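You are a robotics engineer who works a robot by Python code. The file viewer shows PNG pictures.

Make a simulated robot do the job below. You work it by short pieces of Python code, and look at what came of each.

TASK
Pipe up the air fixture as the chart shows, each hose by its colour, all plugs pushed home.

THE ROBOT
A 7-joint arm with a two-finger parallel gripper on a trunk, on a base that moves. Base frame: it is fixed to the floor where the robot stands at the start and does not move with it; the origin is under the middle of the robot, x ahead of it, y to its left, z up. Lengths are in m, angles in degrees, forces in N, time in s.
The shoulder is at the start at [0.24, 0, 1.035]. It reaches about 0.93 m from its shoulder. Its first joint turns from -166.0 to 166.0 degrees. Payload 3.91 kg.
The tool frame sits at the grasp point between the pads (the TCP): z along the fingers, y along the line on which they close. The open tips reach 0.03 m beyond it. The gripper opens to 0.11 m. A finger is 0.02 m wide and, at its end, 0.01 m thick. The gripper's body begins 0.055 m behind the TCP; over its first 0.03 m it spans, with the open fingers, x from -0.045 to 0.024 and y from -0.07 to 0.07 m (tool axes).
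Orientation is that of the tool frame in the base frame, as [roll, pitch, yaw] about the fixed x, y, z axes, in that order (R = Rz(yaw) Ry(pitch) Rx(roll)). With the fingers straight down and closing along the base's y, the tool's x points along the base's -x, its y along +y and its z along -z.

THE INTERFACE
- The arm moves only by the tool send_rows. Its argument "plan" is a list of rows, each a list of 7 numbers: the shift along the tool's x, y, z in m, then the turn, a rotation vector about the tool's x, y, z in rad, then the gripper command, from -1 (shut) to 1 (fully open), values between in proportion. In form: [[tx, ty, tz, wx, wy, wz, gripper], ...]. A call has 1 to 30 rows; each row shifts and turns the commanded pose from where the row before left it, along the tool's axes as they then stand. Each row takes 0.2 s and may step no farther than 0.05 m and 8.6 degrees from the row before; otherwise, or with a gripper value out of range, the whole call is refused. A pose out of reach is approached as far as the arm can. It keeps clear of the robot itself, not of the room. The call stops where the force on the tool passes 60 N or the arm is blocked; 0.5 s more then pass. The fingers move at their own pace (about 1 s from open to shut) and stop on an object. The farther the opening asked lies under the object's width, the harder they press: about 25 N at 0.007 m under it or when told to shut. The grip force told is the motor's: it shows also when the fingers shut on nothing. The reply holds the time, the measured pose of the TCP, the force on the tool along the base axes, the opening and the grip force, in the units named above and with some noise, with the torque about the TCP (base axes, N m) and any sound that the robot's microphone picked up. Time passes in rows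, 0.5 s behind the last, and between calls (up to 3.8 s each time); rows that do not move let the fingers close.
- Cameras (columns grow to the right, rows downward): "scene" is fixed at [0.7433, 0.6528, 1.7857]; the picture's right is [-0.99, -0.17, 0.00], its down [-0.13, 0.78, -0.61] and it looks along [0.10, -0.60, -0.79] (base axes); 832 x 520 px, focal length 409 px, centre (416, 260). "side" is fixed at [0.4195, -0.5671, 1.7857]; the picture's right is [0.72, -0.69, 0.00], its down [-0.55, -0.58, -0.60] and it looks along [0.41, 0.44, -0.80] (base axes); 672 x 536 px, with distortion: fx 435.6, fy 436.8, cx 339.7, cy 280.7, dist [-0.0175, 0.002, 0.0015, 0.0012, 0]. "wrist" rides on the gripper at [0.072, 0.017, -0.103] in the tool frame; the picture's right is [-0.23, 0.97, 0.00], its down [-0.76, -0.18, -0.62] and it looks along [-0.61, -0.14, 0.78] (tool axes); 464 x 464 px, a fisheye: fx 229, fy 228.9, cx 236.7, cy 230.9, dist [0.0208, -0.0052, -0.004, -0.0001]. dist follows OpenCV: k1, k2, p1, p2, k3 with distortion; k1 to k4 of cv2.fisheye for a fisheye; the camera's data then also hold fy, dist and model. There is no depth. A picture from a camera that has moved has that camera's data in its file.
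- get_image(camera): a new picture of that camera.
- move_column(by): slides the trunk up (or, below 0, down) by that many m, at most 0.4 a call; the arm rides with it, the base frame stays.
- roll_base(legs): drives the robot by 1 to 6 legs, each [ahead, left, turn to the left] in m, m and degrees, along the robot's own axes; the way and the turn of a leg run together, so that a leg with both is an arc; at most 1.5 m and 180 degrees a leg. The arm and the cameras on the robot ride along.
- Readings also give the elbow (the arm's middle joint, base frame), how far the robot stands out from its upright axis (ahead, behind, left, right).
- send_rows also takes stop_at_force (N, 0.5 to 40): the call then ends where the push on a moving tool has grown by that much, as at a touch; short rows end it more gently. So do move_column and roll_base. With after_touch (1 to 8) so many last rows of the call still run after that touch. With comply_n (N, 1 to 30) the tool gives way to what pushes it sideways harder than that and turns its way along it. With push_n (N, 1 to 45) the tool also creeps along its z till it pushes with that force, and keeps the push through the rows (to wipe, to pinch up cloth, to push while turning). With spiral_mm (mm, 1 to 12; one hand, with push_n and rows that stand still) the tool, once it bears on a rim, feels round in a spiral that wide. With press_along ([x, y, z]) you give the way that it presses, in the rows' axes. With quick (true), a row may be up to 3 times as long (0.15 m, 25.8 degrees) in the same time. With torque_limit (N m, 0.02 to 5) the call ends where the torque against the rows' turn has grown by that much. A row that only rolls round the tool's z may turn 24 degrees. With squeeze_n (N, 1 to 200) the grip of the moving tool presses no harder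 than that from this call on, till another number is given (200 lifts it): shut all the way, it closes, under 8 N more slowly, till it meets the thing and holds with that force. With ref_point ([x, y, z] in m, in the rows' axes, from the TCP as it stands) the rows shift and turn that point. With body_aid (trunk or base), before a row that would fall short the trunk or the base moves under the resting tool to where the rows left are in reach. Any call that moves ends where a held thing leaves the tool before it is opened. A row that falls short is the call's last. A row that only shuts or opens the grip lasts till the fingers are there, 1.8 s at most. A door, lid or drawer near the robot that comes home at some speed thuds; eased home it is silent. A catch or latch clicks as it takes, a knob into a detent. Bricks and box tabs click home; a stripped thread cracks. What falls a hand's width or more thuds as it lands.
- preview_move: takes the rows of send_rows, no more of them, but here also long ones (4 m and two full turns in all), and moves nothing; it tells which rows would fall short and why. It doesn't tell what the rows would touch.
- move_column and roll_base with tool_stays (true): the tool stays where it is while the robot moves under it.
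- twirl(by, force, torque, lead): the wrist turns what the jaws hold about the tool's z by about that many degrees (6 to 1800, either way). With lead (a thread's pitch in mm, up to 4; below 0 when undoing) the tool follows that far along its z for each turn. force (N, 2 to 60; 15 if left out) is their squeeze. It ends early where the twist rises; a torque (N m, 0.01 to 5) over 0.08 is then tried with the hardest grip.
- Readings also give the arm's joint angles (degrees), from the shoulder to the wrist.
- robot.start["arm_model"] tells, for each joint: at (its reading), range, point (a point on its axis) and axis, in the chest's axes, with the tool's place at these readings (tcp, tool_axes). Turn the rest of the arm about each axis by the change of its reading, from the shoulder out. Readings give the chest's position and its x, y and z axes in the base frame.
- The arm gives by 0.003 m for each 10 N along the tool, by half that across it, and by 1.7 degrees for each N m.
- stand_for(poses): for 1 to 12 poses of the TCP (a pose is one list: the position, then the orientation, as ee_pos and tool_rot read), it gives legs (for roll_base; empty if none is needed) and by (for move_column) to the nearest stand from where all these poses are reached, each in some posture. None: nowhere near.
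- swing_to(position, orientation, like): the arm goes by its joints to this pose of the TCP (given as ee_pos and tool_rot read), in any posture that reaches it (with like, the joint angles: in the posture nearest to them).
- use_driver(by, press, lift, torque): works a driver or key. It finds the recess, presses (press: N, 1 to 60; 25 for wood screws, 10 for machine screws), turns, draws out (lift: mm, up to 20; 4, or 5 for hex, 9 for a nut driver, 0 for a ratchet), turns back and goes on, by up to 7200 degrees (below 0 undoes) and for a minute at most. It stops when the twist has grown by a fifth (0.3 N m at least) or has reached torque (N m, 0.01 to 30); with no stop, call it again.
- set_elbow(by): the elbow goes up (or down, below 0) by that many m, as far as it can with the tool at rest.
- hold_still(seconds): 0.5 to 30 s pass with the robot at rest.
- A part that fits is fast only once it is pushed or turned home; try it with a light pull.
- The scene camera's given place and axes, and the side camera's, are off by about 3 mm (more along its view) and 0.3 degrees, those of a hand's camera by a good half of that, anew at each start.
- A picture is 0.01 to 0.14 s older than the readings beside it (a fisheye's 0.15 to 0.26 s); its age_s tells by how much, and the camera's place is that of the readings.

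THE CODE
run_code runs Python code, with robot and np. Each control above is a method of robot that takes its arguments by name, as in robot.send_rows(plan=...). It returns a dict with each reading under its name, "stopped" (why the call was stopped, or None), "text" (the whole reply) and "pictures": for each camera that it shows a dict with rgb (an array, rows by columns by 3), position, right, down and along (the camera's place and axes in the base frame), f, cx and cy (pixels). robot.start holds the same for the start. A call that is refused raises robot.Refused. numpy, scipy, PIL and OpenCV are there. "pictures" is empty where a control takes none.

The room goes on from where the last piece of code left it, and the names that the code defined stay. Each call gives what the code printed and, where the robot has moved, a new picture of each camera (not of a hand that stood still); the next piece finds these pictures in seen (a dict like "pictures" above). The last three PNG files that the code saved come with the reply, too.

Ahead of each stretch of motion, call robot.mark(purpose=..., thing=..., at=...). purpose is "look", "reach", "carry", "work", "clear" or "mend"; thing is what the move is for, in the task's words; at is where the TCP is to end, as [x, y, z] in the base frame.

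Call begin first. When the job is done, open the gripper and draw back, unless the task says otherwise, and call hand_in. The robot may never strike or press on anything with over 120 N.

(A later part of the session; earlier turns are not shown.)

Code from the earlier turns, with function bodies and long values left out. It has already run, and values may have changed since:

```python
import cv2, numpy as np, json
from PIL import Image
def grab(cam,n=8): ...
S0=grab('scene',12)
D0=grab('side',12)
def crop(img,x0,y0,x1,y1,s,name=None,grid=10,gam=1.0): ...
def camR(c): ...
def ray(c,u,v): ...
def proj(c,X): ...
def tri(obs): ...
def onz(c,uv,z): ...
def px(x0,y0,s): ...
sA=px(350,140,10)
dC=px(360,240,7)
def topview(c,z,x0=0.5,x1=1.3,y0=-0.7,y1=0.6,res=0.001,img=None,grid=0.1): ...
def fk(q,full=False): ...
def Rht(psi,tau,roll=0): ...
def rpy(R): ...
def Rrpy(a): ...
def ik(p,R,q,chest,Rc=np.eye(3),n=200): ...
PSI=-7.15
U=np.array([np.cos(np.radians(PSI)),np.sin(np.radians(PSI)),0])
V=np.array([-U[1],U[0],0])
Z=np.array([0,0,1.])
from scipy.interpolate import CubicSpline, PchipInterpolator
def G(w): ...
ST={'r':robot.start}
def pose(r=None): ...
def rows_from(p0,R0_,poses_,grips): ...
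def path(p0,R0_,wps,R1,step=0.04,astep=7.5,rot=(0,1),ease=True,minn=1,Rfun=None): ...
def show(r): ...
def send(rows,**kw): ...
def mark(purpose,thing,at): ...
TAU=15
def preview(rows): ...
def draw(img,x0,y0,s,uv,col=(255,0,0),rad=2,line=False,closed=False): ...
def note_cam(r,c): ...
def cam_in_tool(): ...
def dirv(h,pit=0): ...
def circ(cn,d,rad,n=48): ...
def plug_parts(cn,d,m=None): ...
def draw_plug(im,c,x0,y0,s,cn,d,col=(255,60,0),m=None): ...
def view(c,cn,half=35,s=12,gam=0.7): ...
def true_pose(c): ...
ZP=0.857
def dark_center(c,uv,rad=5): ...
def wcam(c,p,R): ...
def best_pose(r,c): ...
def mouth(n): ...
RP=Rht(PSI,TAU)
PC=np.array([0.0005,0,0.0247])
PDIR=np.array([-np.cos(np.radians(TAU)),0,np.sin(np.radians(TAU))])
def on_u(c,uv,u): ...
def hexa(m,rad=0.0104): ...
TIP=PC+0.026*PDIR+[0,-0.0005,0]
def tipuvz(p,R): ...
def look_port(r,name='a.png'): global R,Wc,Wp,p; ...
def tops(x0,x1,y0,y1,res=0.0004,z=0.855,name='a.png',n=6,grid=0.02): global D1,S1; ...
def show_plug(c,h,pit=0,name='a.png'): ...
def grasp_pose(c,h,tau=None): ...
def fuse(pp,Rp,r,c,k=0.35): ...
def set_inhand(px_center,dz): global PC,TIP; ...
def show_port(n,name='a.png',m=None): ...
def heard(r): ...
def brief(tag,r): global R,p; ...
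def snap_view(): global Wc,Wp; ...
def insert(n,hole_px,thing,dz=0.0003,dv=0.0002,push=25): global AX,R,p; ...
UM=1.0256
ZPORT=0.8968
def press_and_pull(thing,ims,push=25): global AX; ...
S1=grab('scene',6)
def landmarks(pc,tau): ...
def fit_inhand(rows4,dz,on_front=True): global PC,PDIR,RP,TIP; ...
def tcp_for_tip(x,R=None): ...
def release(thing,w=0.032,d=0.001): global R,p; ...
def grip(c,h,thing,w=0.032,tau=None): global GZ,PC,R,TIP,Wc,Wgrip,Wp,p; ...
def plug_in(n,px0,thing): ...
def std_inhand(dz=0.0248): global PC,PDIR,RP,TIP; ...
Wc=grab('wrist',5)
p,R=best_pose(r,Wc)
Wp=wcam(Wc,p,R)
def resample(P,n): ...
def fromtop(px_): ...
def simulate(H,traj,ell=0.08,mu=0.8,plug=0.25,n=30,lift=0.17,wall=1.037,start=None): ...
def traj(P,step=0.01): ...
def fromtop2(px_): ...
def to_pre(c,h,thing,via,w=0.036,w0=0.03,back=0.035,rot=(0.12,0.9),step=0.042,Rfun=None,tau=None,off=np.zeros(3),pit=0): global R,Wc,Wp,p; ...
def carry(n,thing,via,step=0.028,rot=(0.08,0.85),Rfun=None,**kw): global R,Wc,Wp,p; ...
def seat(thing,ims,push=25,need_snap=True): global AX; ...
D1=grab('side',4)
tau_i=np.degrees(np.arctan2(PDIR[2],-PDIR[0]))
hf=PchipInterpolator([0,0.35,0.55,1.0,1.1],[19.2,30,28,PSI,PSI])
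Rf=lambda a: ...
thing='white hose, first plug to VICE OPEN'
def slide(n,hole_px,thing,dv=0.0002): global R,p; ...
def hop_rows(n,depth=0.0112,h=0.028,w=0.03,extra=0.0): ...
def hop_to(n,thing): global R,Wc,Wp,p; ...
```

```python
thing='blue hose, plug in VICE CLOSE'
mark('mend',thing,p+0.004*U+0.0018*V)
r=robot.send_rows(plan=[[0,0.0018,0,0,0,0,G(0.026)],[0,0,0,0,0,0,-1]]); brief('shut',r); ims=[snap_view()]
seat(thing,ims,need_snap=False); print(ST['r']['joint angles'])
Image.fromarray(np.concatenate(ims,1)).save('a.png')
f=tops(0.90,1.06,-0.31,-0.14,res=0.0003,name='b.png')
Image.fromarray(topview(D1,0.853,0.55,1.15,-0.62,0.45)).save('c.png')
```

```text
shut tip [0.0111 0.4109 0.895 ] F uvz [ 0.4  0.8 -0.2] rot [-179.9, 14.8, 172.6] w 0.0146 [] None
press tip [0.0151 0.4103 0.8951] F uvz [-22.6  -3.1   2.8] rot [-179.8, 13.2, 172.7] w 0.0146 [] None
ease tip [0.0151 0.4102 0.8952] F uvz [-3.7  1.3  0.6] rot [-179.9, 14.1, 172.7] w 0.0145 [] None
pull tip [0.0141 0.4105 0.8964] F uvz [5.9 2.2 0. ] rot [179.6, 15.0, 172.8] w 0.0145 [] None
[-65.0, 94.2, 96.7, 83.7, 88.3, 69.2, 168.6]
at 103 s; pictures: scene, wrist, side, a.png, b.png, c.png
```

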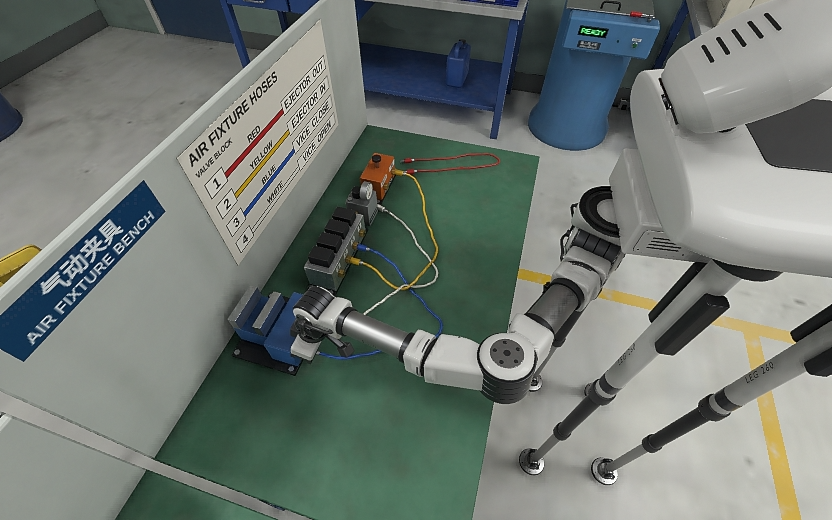

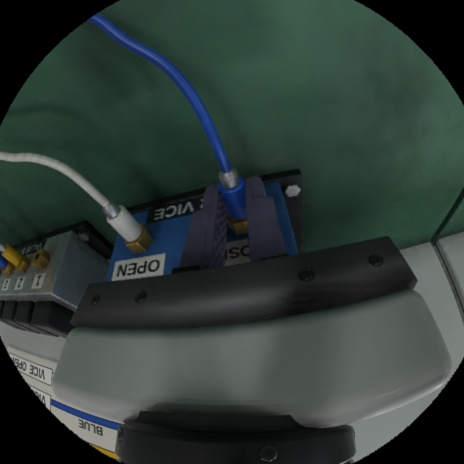

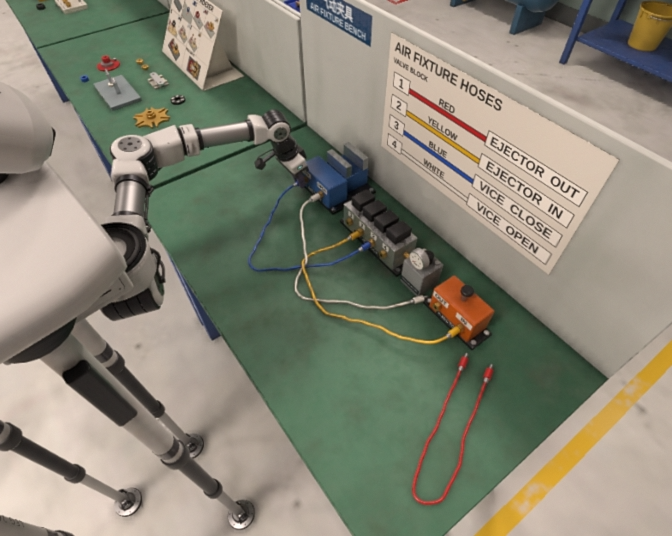

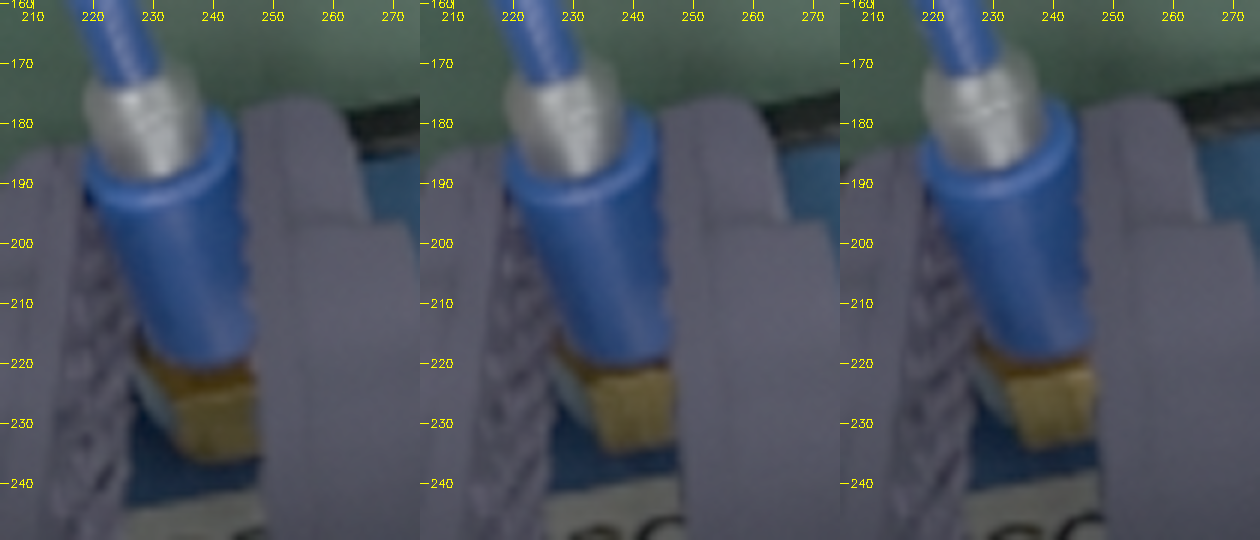

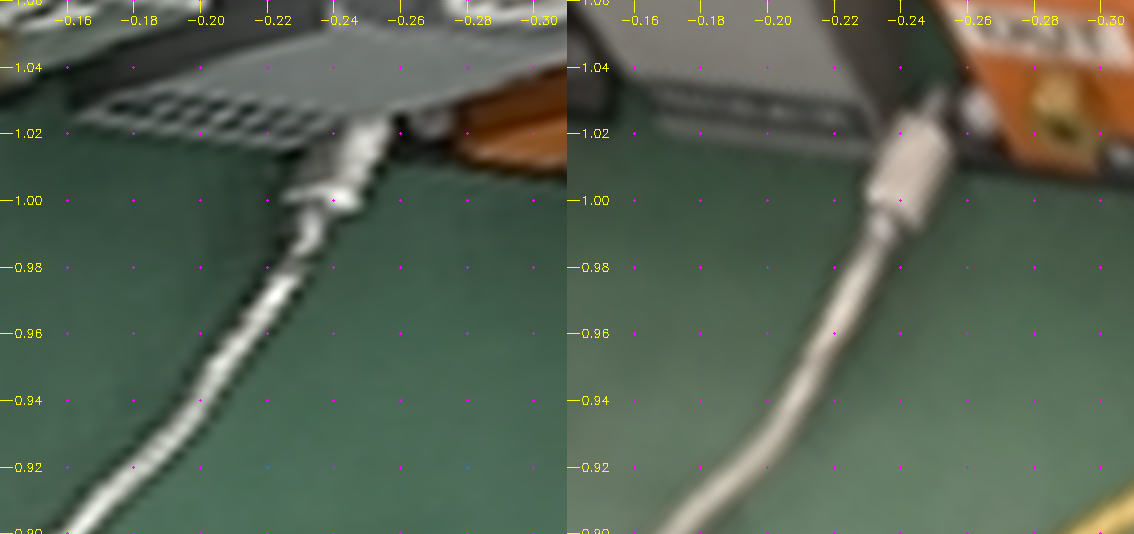

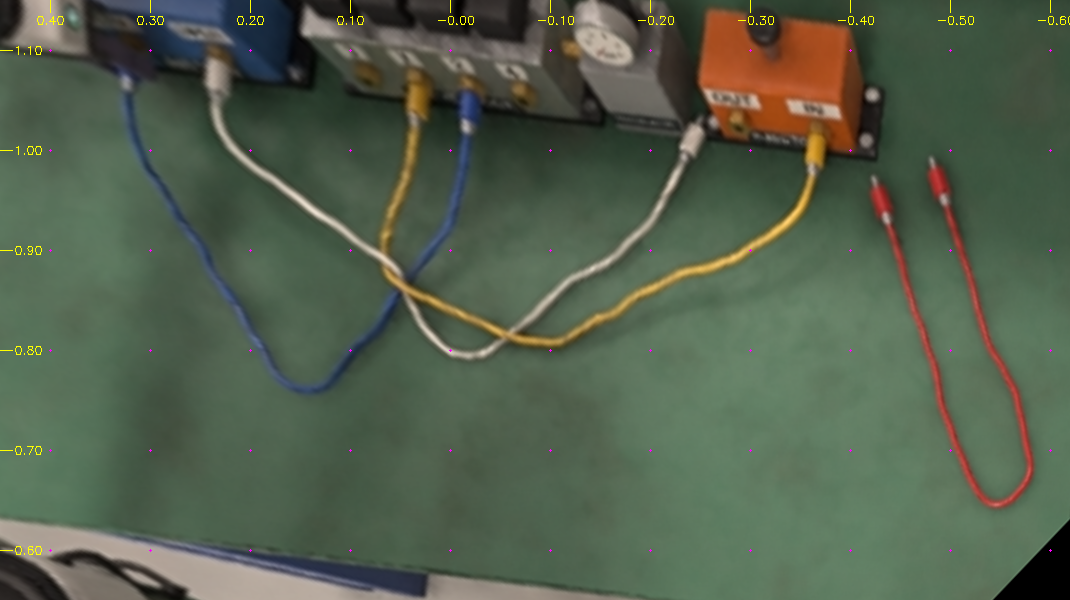

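```python
for k,(a,b) in {'reg top left':(sA(178,668),dC(307,143)),'reg bot left':(sA(203,858),dC(283,282)),'reg top right':(sA(255,510),dC(440,262)),'reg bot right':(sA(280,708),dC(407,400)),'gauge':(sA(192,510),dC(395,148)),'ej plate left':(sA(291,668),dC(443,432))}.items():
    X,e=tri([(S0,a),(D0,b)]); print(k,round(X@U,4),round(X@V,4),round(X[2]+0.002,4),round(e,4))
cW2=np.array([1.0085,-0.2428,ZP]); print('plug',cW2@U,cW2@V)
def body_pts(g,Rg):
    return np.array([g+Rg@np.array([x,y,z]) for x in (-0.045,) for y in (-0.07,0.02,0.07) for z in (-0.055,-0.085)])
hp=np.array([0.9755,-0.2265,0.854]); Rg=Rht(-29,22); g=hp-((0.8816-0.854)/np.cos(np.radians(22)))*Rg[:,2]
for X in body_pts(g,Rg): print(round(X@U,3),round(X@V,3),round(X[2],3))
crop(D1['f32'],390,275,450,325,14,'a.png',gam=0.7)
```

```text
reg top left 1.0384 -0.0368 0.9338 0.0006
reg bot left 1.0386 -0.0374 0.8508 0.0007
reg top right 1.0398 -0.1057 0.9343 0.0006
reg bot right 1.0392 -0.1062 0.8498 0.0
gauge 1.0443 -0.0724 0.9622 0.0012
ej plate left 1.0416 -0.1245 0.8489 0.0007
plug 1.0308782841769144 -0.11538653826361624
0.979 -0.172 0.949
0.969 -0.168 0.977
1.013 -0.088 0.949
1.002 -0.084 0.977
1.031 -0.042 0.949
1.021 -0.038 0.977
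at 103 s; pictures: a.png
```

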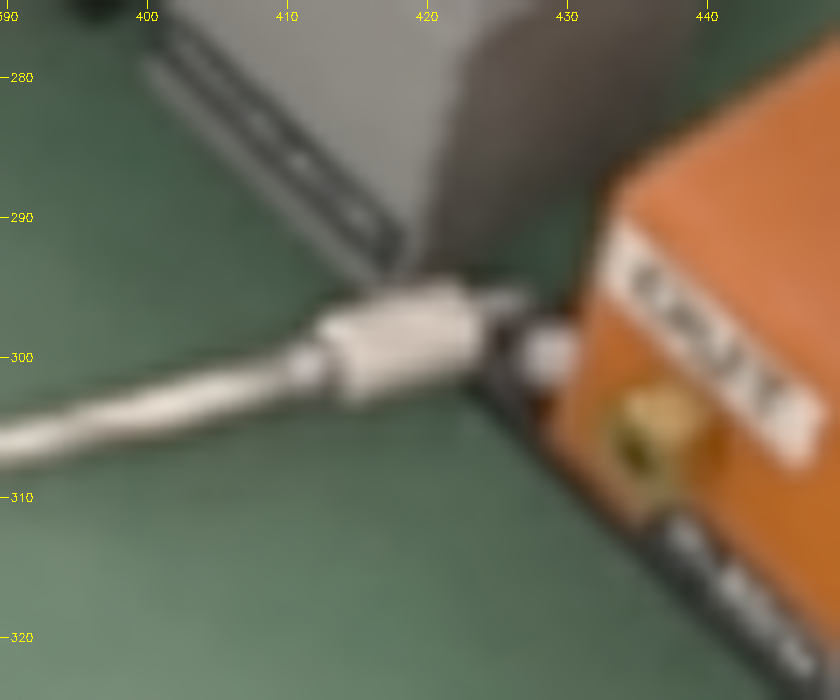

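```python
r=release('blue hose, plug in VICE CLOSE',w=0.03)
pre=g-0.035*Rg[:,2]; gH=g.copy(); RH=Rg.copy()
via=[p-0.028*R[:,2]-0.002*U, p-0.045*U-0.07*V+0.058*Z, pre-0.022*U+0.08*V+0.06*Z, g-0.065*Rg[:,2]+0.006*V]
ps=path(p,R,via+[pre],Rg,rot=(0.3,0.92),step=0.042); ps.append(ps[-1]); rows=rows_from(p,R,ps,[G(0.03)]*3+[G(0.026)]*(len(ps)-3))
print(len(rows),max(((x+Rx@np.array([-0.045,0.07,-0.055]))@U).round(3) for x,Rx in ps[4:]))
if r['gripper_width']>0.026 and preview(rows):
    mark('mend','white hose, second plug: draw it out of the gap',g); r=send(rows)
    Wc=grab('wrist',5); p,R=fuse(pre,Rg,r,Wc,k=0.6); Wp=wcam(Wc,p,R)
    im,x0,y0,s=view(Wp,hp,half=60,s=7,gam=0.7); draw_plug(im,Wp,x0,y0,s,cW2,dirv(-23)); draw(im,x0,y0,s,proj(Wp,hp),(255,0,255),3); Image.fromarray(im).save('a.png'); print(proj(Wp,hp),proj(Wp,cW2))
```

```text
released tip [0.0145 0.4117 0.8975] F uvz [-1.  -0.3 -0.1] rot [179.6, 15.0, 172.9] w 0.0296 [] None
16 1.019
preview: every row is in reach
t: 107.1
ee_pos: [0.9517, -0.2168, 0.9173]
tool_rot: [-179.8, 21.7, 150.8]
force: [0.5, 0.5, 0.1]
torque: [-0.01, -0.01, 0.01]
gripper_width: 0.0258
grip_force: 0.0
joint angles: [-23.8, 98.6, 99.7, 107.5, 103.3, 65.8, 121.2]
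elbow: [0.8066, 0.1687, 1.1744]
joints allow a turn about the tool's z of: [50.0, -330.0]
trunk travel left (down, up): [-0.647, 0.036]
robot x, y, heading: [0.2223, 0.0529, 0.1]
stands out: [0.757, 0.34, 0.34, 0.34]
chest position: [0.3651, 0.053, 1.1291]
chest axes: [[1.0, 0.0047, 0.0], [-0.0047, 1.0, 0.0], [0.0, 0.0, 1.0]]
measured - predicted mm [-2.4 -1.8  2.9]
[[240.41711108 170.25062284]] [[250.52760988 199.4910728 ]]
at 107 s; pictures: scene, wrist, side, b.png, a.png
```

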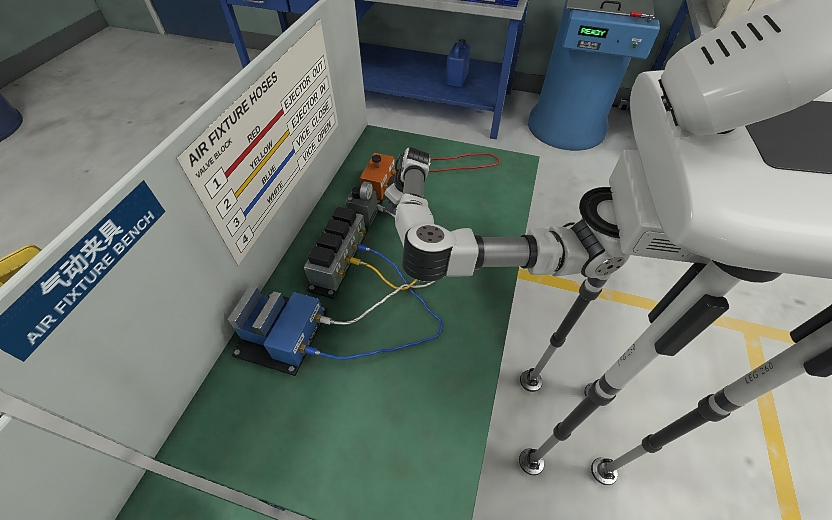

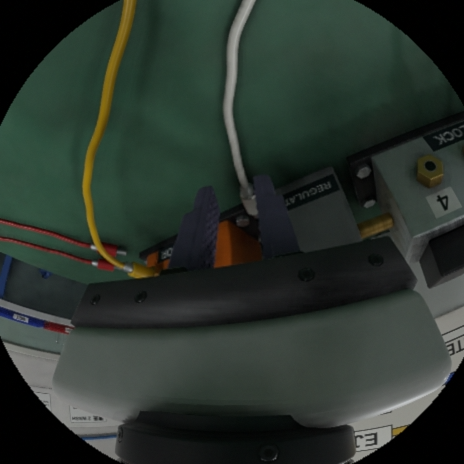

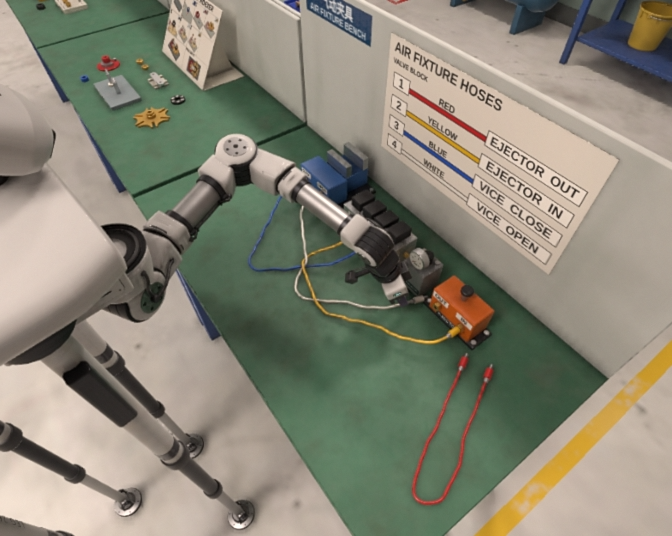

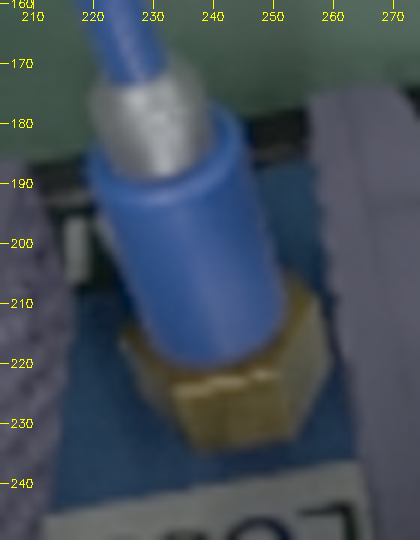

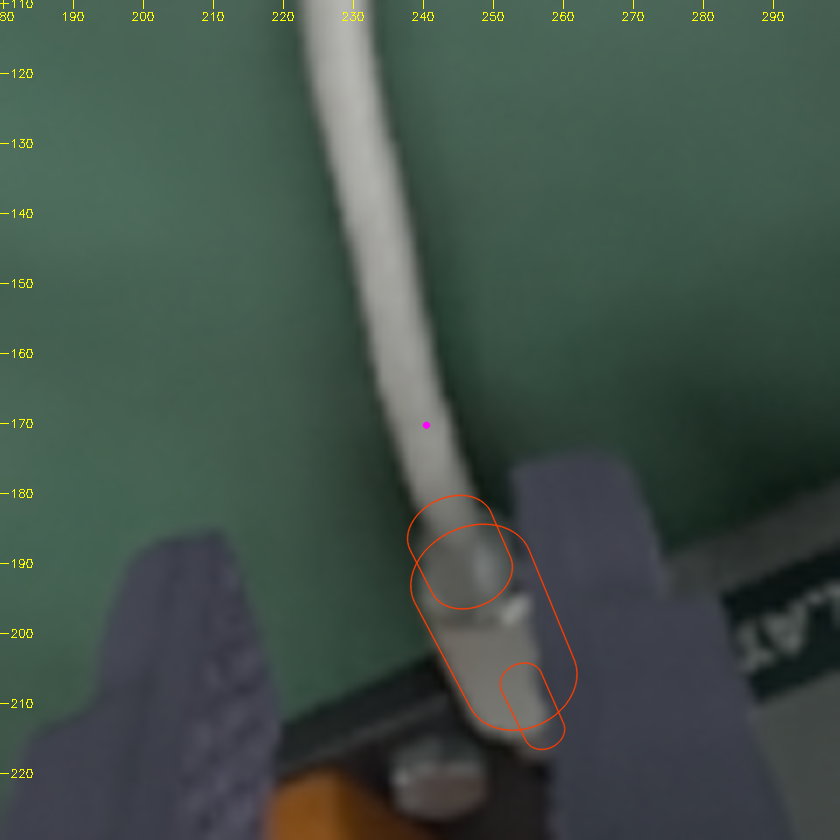

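```python
thing='white hose, second plug: draw it out of the gap'
hp2=onz(Wp,(240.3,171.5),0.854); gH=hp2-((0.8818-0.854)/np.cos(np.radians(22)))*RH[:,2]; RH=Rht(-27,22); print(hp2,gH)
ps=path(p,R,[gH],RH,step=0.013); rows=rows_from(p,R,ps,[G(0.022)]*len(ps))+[[0,0,0,0,0,0,-1]]
if preview(rows):
    mark('mend',thing,gH); r=send(rows,squeeze_n=10)
    Wc=grab('wrist',2); crop(Wc['f32'],190,140,290,240,6,'b.png',gam=0.7)
    if 0.003<r['gripper_width']<0.012 and r['stopped'] is None:
        p,R=gH,RH; e=gH-0.066*U+0.024*V+0.001*Z
        ps=path(p,R,[gH-0.03*dirv(-20)+0.002*Z,e],RH,step=0.016); rows=rows_from(p,R,ps,[-1]*len(ps))
        mark('mend',thing,e); r=robot.send_rows(plan=rows,stop_at_force=12) if False else robot.send_rows(plan=rows+[[0,0,0,0,0,0,-1],[0,0,0,0,0,0,G(0.036)],[0,0,0,0,0,0,G(0.036)]]); show(r)
        Wc=grab('wrist',5); p,R=fuse(e,RH,r,Wc,k=0.5); Wp=wcam(Wc,p,R)
        cW2=cW2-0.066*U+0.024*V; show_plug(cW2,-24)
```

```text
[ 0.97651997 -0.22749807  0.854     ] [ 0.96669631 -0.22205272  0.8818    ]
preview: every row is in reach
t: 110.5
ee_pos: [0.9674, -0.2207, 0.8806]
tool_rot: [180.0, 22.2, 152.8]
force: [0.1, -0.1, 1.5]
torque: [0.01, 0.0, -0.04]
gripper_width: 0.0055
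grip_force: 10.9
joint angles: [-21.6, 95.9, 103.2, 104.0, 107.3, 63.8, 119.0]
elbow: [0.8096, 0.1566, 1.1579]
joints allow a turn about the tool's z of: [50.0, -330.0]
trunk travel left (down, up): [-0.647, 0.036]
robot x, y, heading: [0.2223, 0.0529, 0.1]
stands out: [0.769, 0.34, 0.34, 0.34]
chest position: [0.365, 0.0531, 1.1292]
chest axes: [[1.0, 0.0047, 0.0002], [-0.0047, 1.0, -0.0001], [-0.0002, 0.0001, 1.0]]
t: 112.8
ee_pos: [0.9065, -0.1879, 0.8808]
tool_rot: [-179.7, 22.0, 153.0]
force: [-0.7, -0.5, 0.8]
mean force: [0.08, -0.14, 0.23]
torque: [0.0, -0.03, 0.01]
gripper_width: 0.0356
grip_force: 0.0
joint angles: [-28.2, 96.5, 103.6, 118.1, 111.8, 65.5, 110.8]
elbow: [0.7943, 0.1935, 1.1658]
joints allow a turn about the tool's z of: [70.0, -320.0]
trunk travel left (down, up): [-0.647, 0.036]
robot x, y, heading: [0.2223, 0.0529, 0.1]
stands out: [0.71, 0.34, 0.34, 0.34]
chest position: [0.3643, 0.0531, 1.1333]
chest axes: [[1.0, 0.0047, 0.0], [-0.0047, 1.0, 0.0], [0.0, 0.0, 1.0]]
measured - predicted mm [ 2.   1.7 -2.3]
model centre px [[245.8 224.1]]
at 113 s; pictures: scene, wrist, side, b.png, a.png
```

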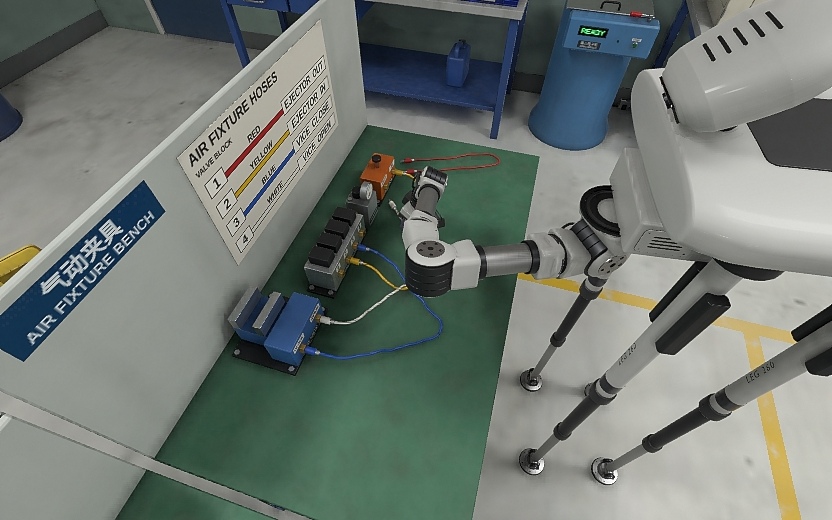

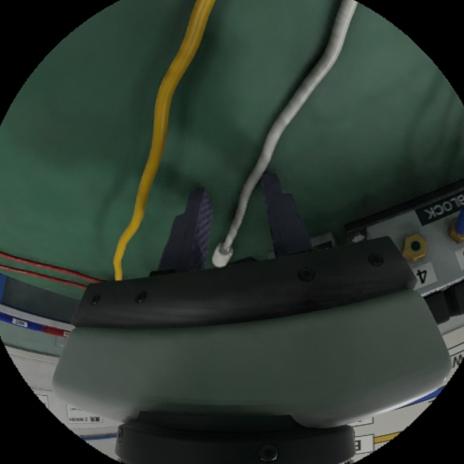

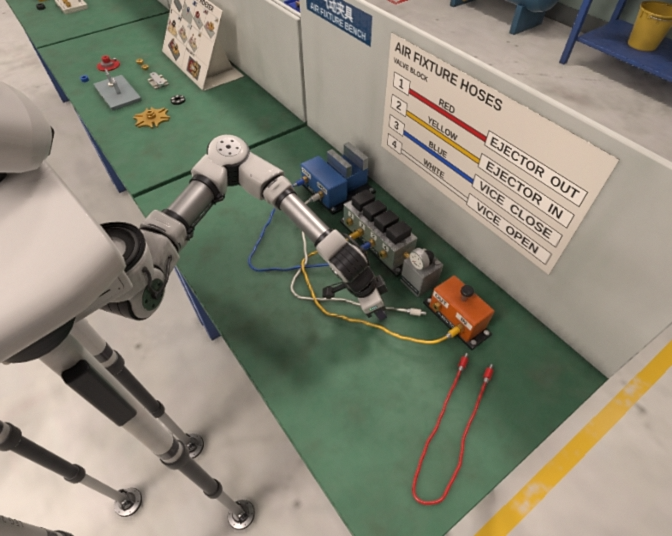

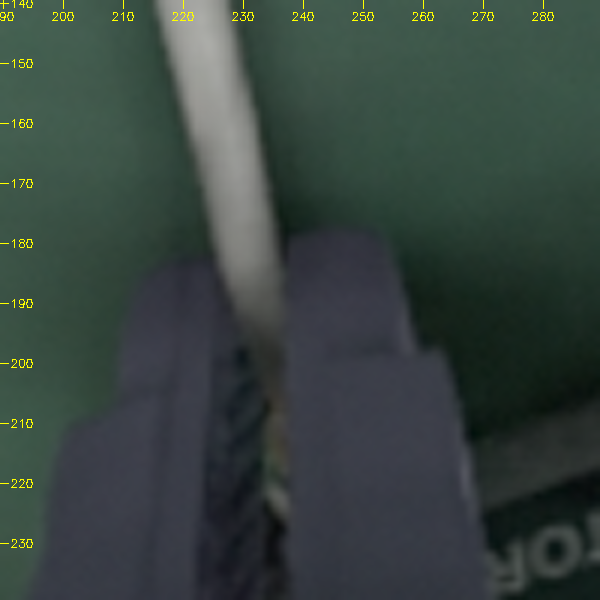

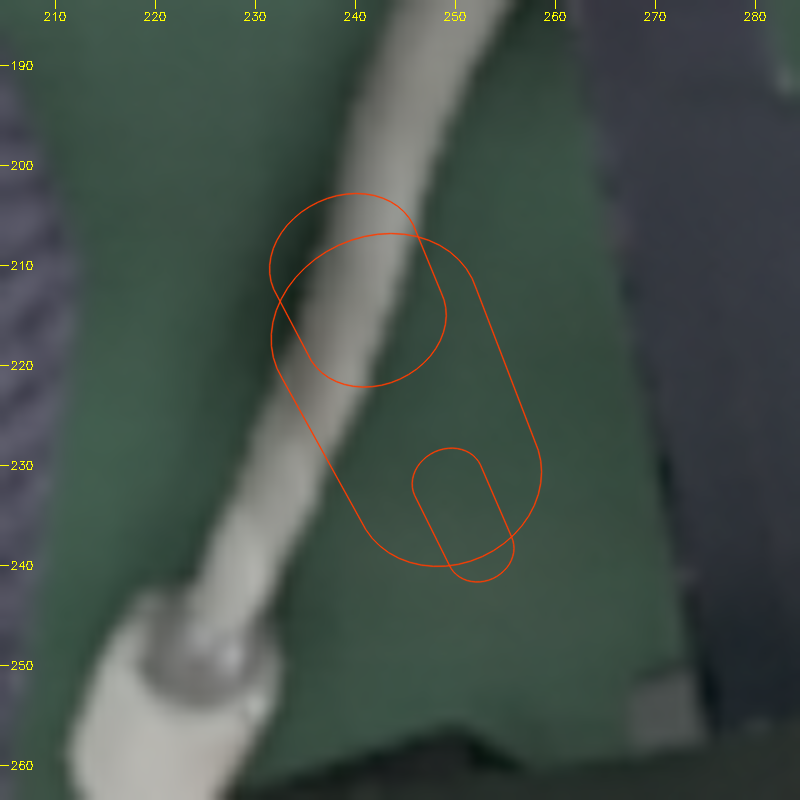

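```python
f=tops(0.90,1.05,-0.33,-0.17,res=0.0003,name='a.png')
print(onz(Wp,(221.5,255.5),ZP),onz(Wp,(225.5,246.5),ZP))
```

```text
[ 0.97559962 -0.26366088  0.857     ] [ 0.9634647  -0.24751924  0.857     ]
at 113 s; pictures: a.png
```

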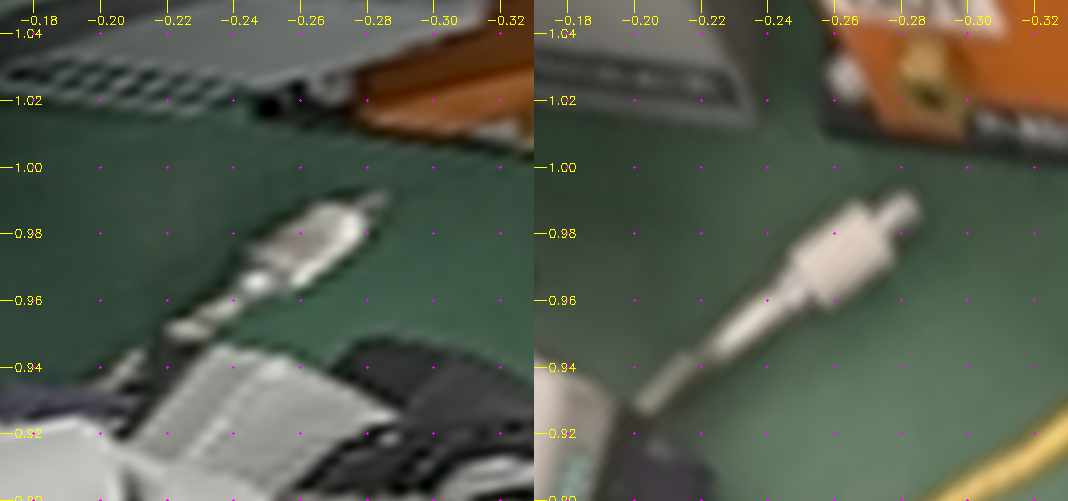

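```python
def box_edges(xr,yr,zr):
    C=[np.array([x,y,z]) for x in xr for y in yr for z in zr]
    return [(a,b) for i,a in enumerate(C) for b in C[i+1:] if np.count_nonzero(np.abs(a-b)>1e-9)==1]
o=[]
for c in (D1,S1):
    u_,v_=proj(c,p+R@np.array([0,0,-0.06]))[0]; x0,y0=int(u_)-42,int(v_)-42
    im=crop(c['f32'],x0,y0,x0+84,y0+84,9,None,grid=0,gam=0.6); im2=im.copy()
    for a,b in box_edges((-0.045,0.024),(-0.07,0.07),(-0.055,-0.085)): draw(im2,x0,y0,9,proj(c,[p+R@a-0.002*Z,p+R@b-0.002*Z]),(255,0,0),line=True)
    o.append(np.concatenate([im,im2],1))
Image.fromarray(o[0]).save('a.png'); Image.fromarray(o[1]).save('b.png')
c=wcam(Wc,np.zeros(3),np.eye(3))
for uv in [(391,237),(415,284),(452,372),(88,283),(76,324),(54,392)]:
    oo,d=ray(c,*uv); print(uv,[(oo+d*(x-oo[0])/d[0]).round(3).tolist() for x in (0.02,0.024)])
```

```text
(391, 237) [[0.02, 0.057, -0.053], [0.024, 0.054, -0.057]]
(415, 284) [[0.02, 0.055, -0.073], [0.024, 0.052, -0.075]]
(452, 372) [[0.02, 0.054, -0.1], [0.024, 0.051, -0.1]]
(88, 283) [[0.02, -0.06, -0.052], [0.024, -0.054, -0.056]]
(76, 324) [[0.02, -0.056, -0.073], [0.024, -0.05, -0.075]]
(54, 392) [[0.02, -0.055, -0.1], [0.024, -0.049, -0.1]]
at 113 s; pictures: a.png, b.png
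```

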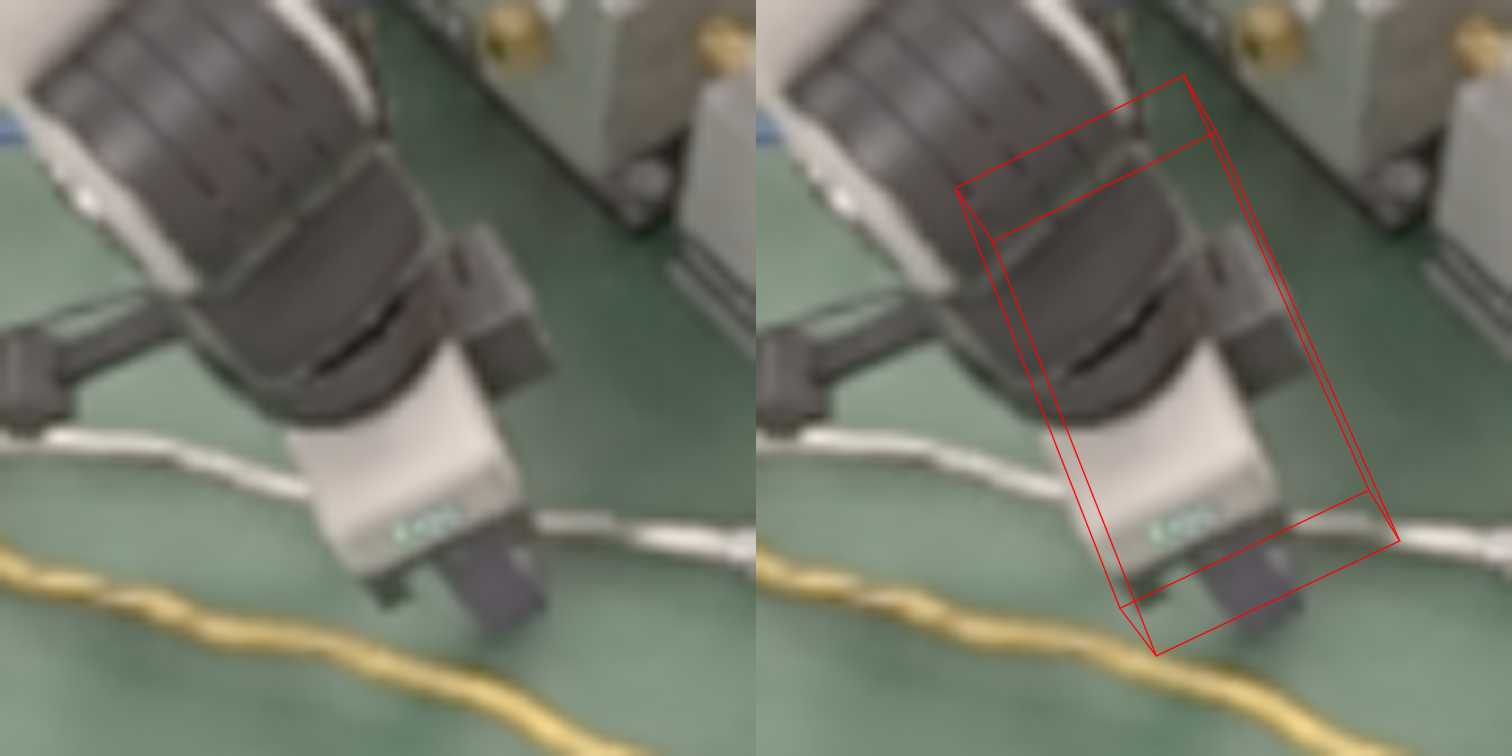

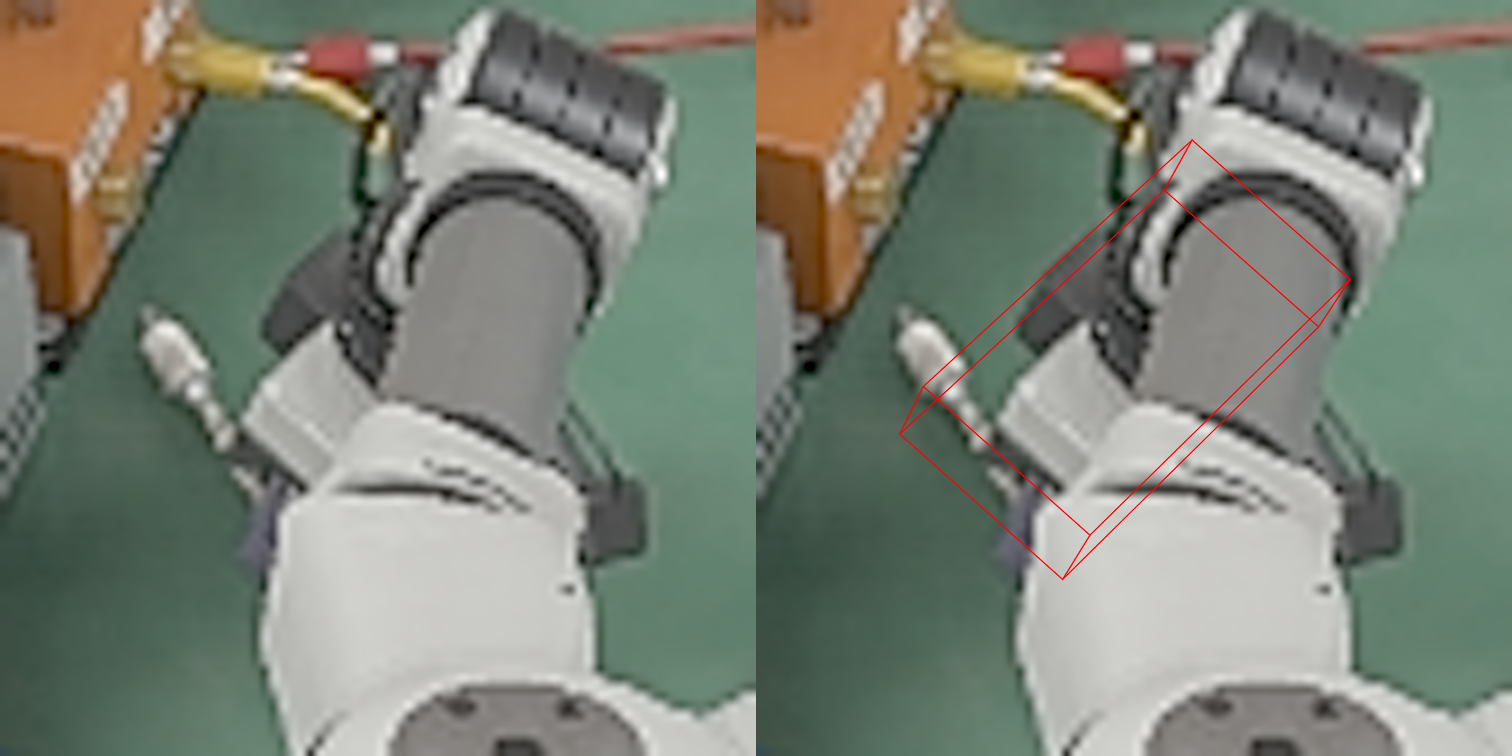

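```python
cW2=np.array([0.9755,-0.2632,ZP]); DZ=0.0258
g,Rg=grasp_pose(cW2,-49,18); print(g, 'tip corner z',g[2]-0.03*np.cos(np.radians(18))-0.01*np.sin(np.radians(18)))
for nm,x in (('left front',[-0.024,0.055,-0.055]),('left rear',[0.024,0.055,-0.055]),('bump',[-0.045,0.018,-0.055]),('finger',[-0.01,0.026,0.03])):
    X=g+Rg@np.array(x); print(nm,round(X@U,4),round(X@V,4),round(X[2],4))
pre=g-0.03*Rg[:,2]
ps=path(p,R,[p+[0.004,-0.005,0.018],(p+pre)/2+[0,0,0.02],pre],Rg,rot=(0.2,0.95),step=0.022); ps.append(ps[-1]); rows=rows_from(p,R,ps,[G(0.036)]*2+[G(0.032)]*(len(ps)-2))
if preview(rows):
    mark('reach','white hose, second plug',g); r=send(rows,squeeze_n=200)
    Wc=grab('wrist',5); p,R=fuse(pre,Rg,r,Wc,k=0.6); Wp=wcam(Wc,p,R); show_plug(cW2,-53)
```

```text
[ 0.97026948 -0.25718297  0.88153726] tip corner z 0.8499153926878109
left front 1.0358 -0.0973 0.9413
left rear 1.0018 -0.0669 0.9264
bump 1.026 -0.1382 0.9478
finger 1.0261 -0.1276 0.8561
preview: every row is in reach
t: 114.4
ee_pos: [0.9652, -0.2501, 0.9109]
tool_rot: [-179.9, 17.9, 131.2]
force: [0.5, -0.3, 0.1]
torque: [-0.01, -0.07, 0.01]
gripper_width: 0.0316
grip_force: 0.1
joint angles: [-18.8, 96.1, 99.4, 97.9, 94.6, 64.3, 148.1]
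elbow: [0.8167, 0.137, 1.1689]
joints allow a turn about the tool's z of: [20.0, -350.0]
trunk travel left (down, up): [-0.647, 0.036]
robot x, y, heading: [0.2223, 0.0529, 0.1]
stands out: [0.786, 0.34, 0.34, 0.346]
chest position: [0.3643, 0.053, 1.1333]
chest axes: [[1.0, 0.0048, 0.0], [-0.0048, 1.0, 0.0], [0.0, 0.0, 1.0]]
measured - predicted mm [1.6 0.3 0.7]
model centre px [[235.6 176.5]]
at 114 s; pictures: scene, wrist, side, a.png
```

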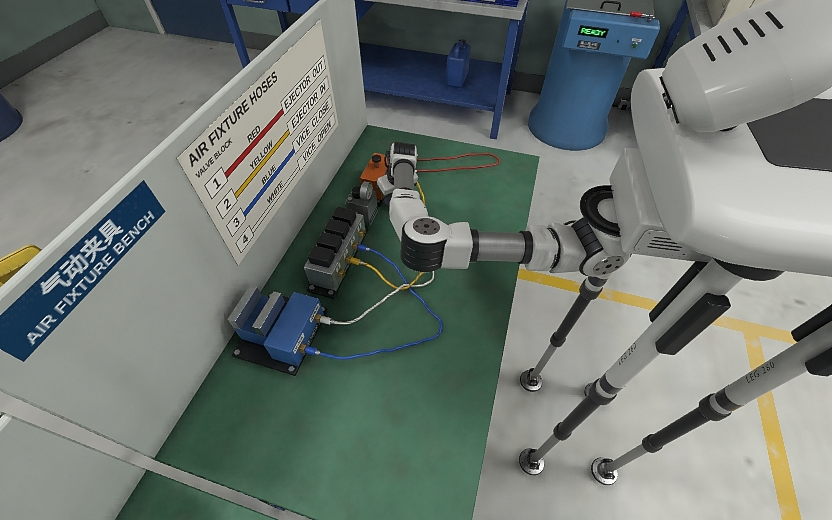

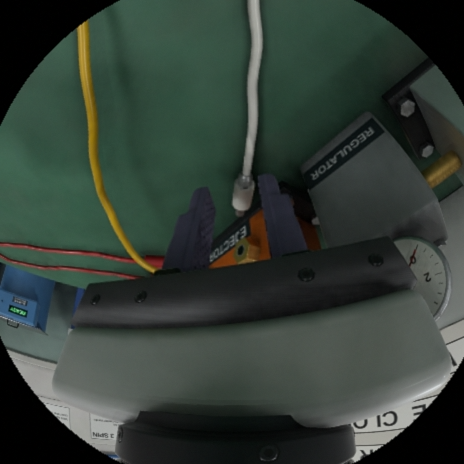

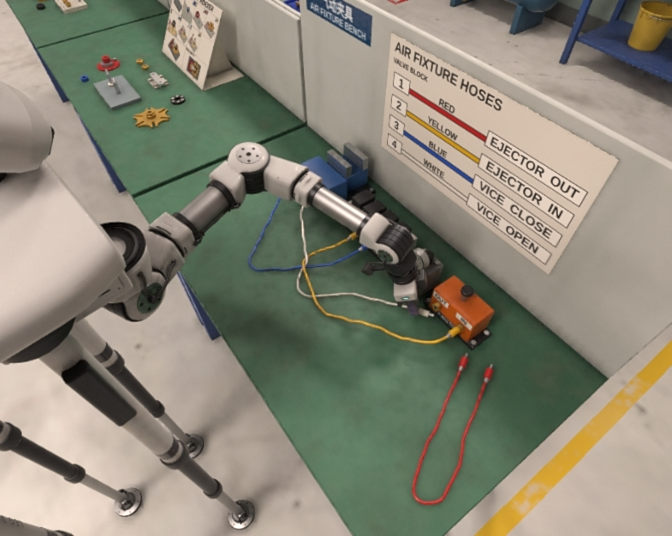

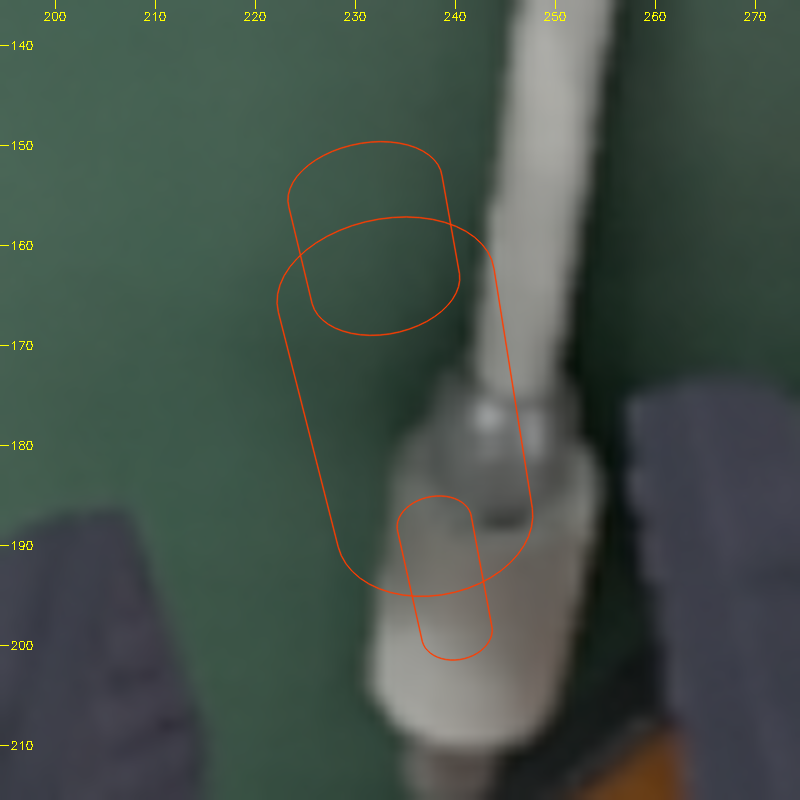

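```python
c1=onz(Wp,(242.2,193.8),ZP); t1=onz(Wp,(239.2,213.5),ZP); f1=onz(Wp,(245.5,176.5),ZP); print(c1,c1@U,c1@V,np.degrees(np.arctan2(*(t1-f1)[[1,0]])),np.linalg.norm(t1-f1))
hd=np.degrees(np.arctan2(*(t1-f1)[[1,0]])); show_plug(c1,hd)
f=tops(0.93,1.05,-0.35,-0.20,res=0.00025,name='b.png')
```

```text
[ 0.98964384 -0.27789232  0.857     ] 1.0165366072549655 -0.15255294885751977 -66.9307003828126 0.04550041081110482
model centre px [[242.2 193.8]]
at 114 s; pictures: a.png, b.png
```

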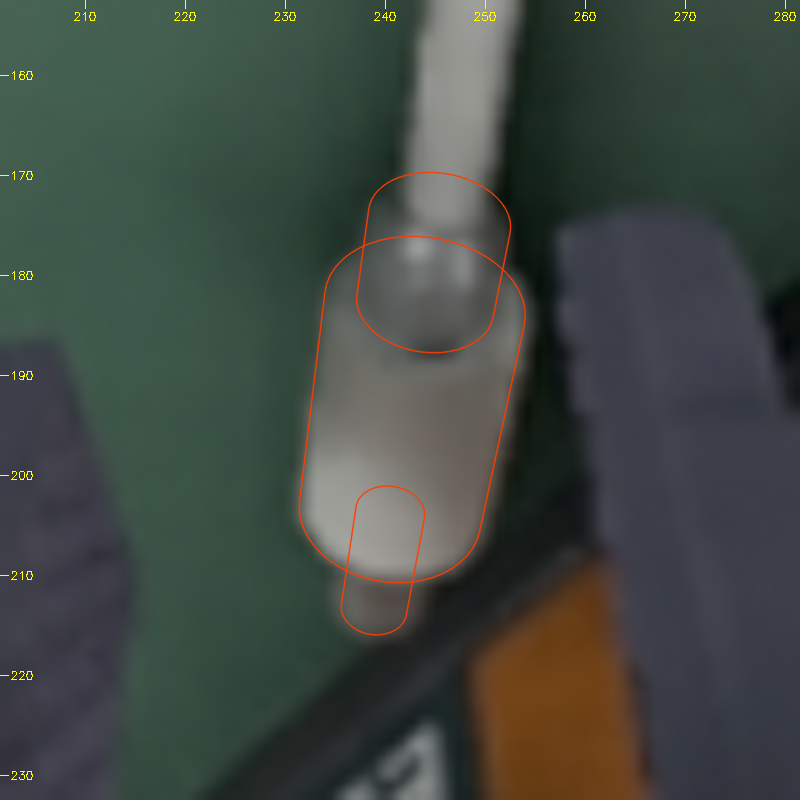

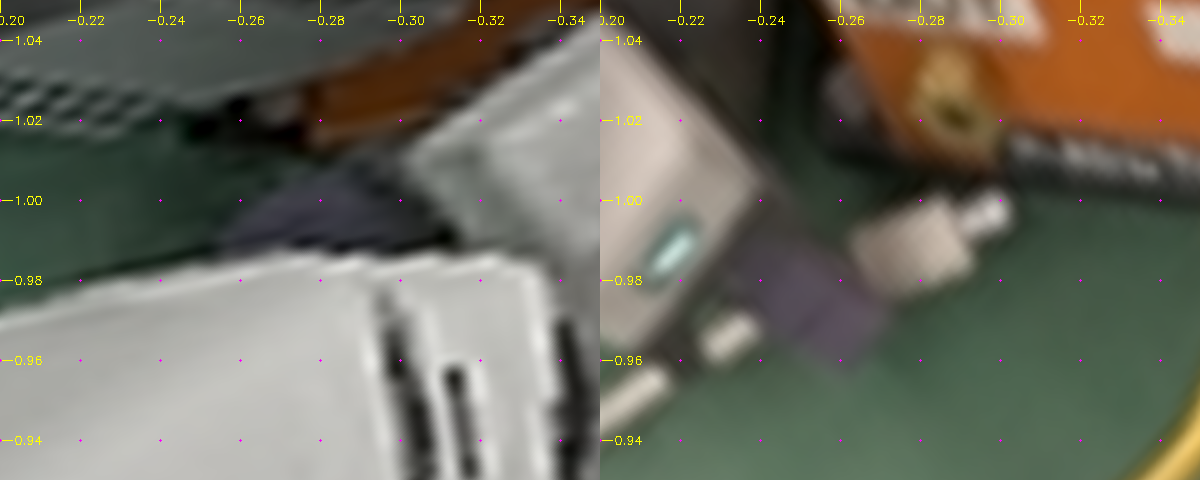

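```python
def uvz(X): X=np.asarray(X); return np.array([X@U,X@V,X[2]]).round(4)
def B(u,v,z): return u*U+v*V+z*Z
OB={'reg':((1.0388,1.11),(-0.1062,-0.037),(0.849,0.9345)),'ej':((1.038,1.107),(-0.277,-0.1485),(0.849,0.9345)),'plate':((1.037,1.11),(-0.30,-0.1265),(0.849,0.855)),'hex':((1.0256,1.038),(-0.1845,-0.163),(0.8875,0.906))}
im=crop(Wc['f32'],190,100,464,330,4,None,grid=20,gam=0.55)
for k,(a,b,c) in OB.items():
    for e0,e1 in box_edges(a,b,c): draw(im,190,100,4,proj(Wp,[B(*(e0+(e1-e0)*t)) for t in np.linspace(0,1,15)]),(0,255,255) if k!='plate' else (255,0,255),line=True)
draw(im,190,100,4,proj(Wp,circ(B(1.044,-0.0724,0.962),U,0.025)),(0,255,0),line=True,closed=True)
Image.fromarray(im).save('a.png'); crop(Wc['f32'],200,165,330,275,8,'b.png',grid=10,gam=0.5)
```

```text
at 114 s; pictures: a.png, b.png
```

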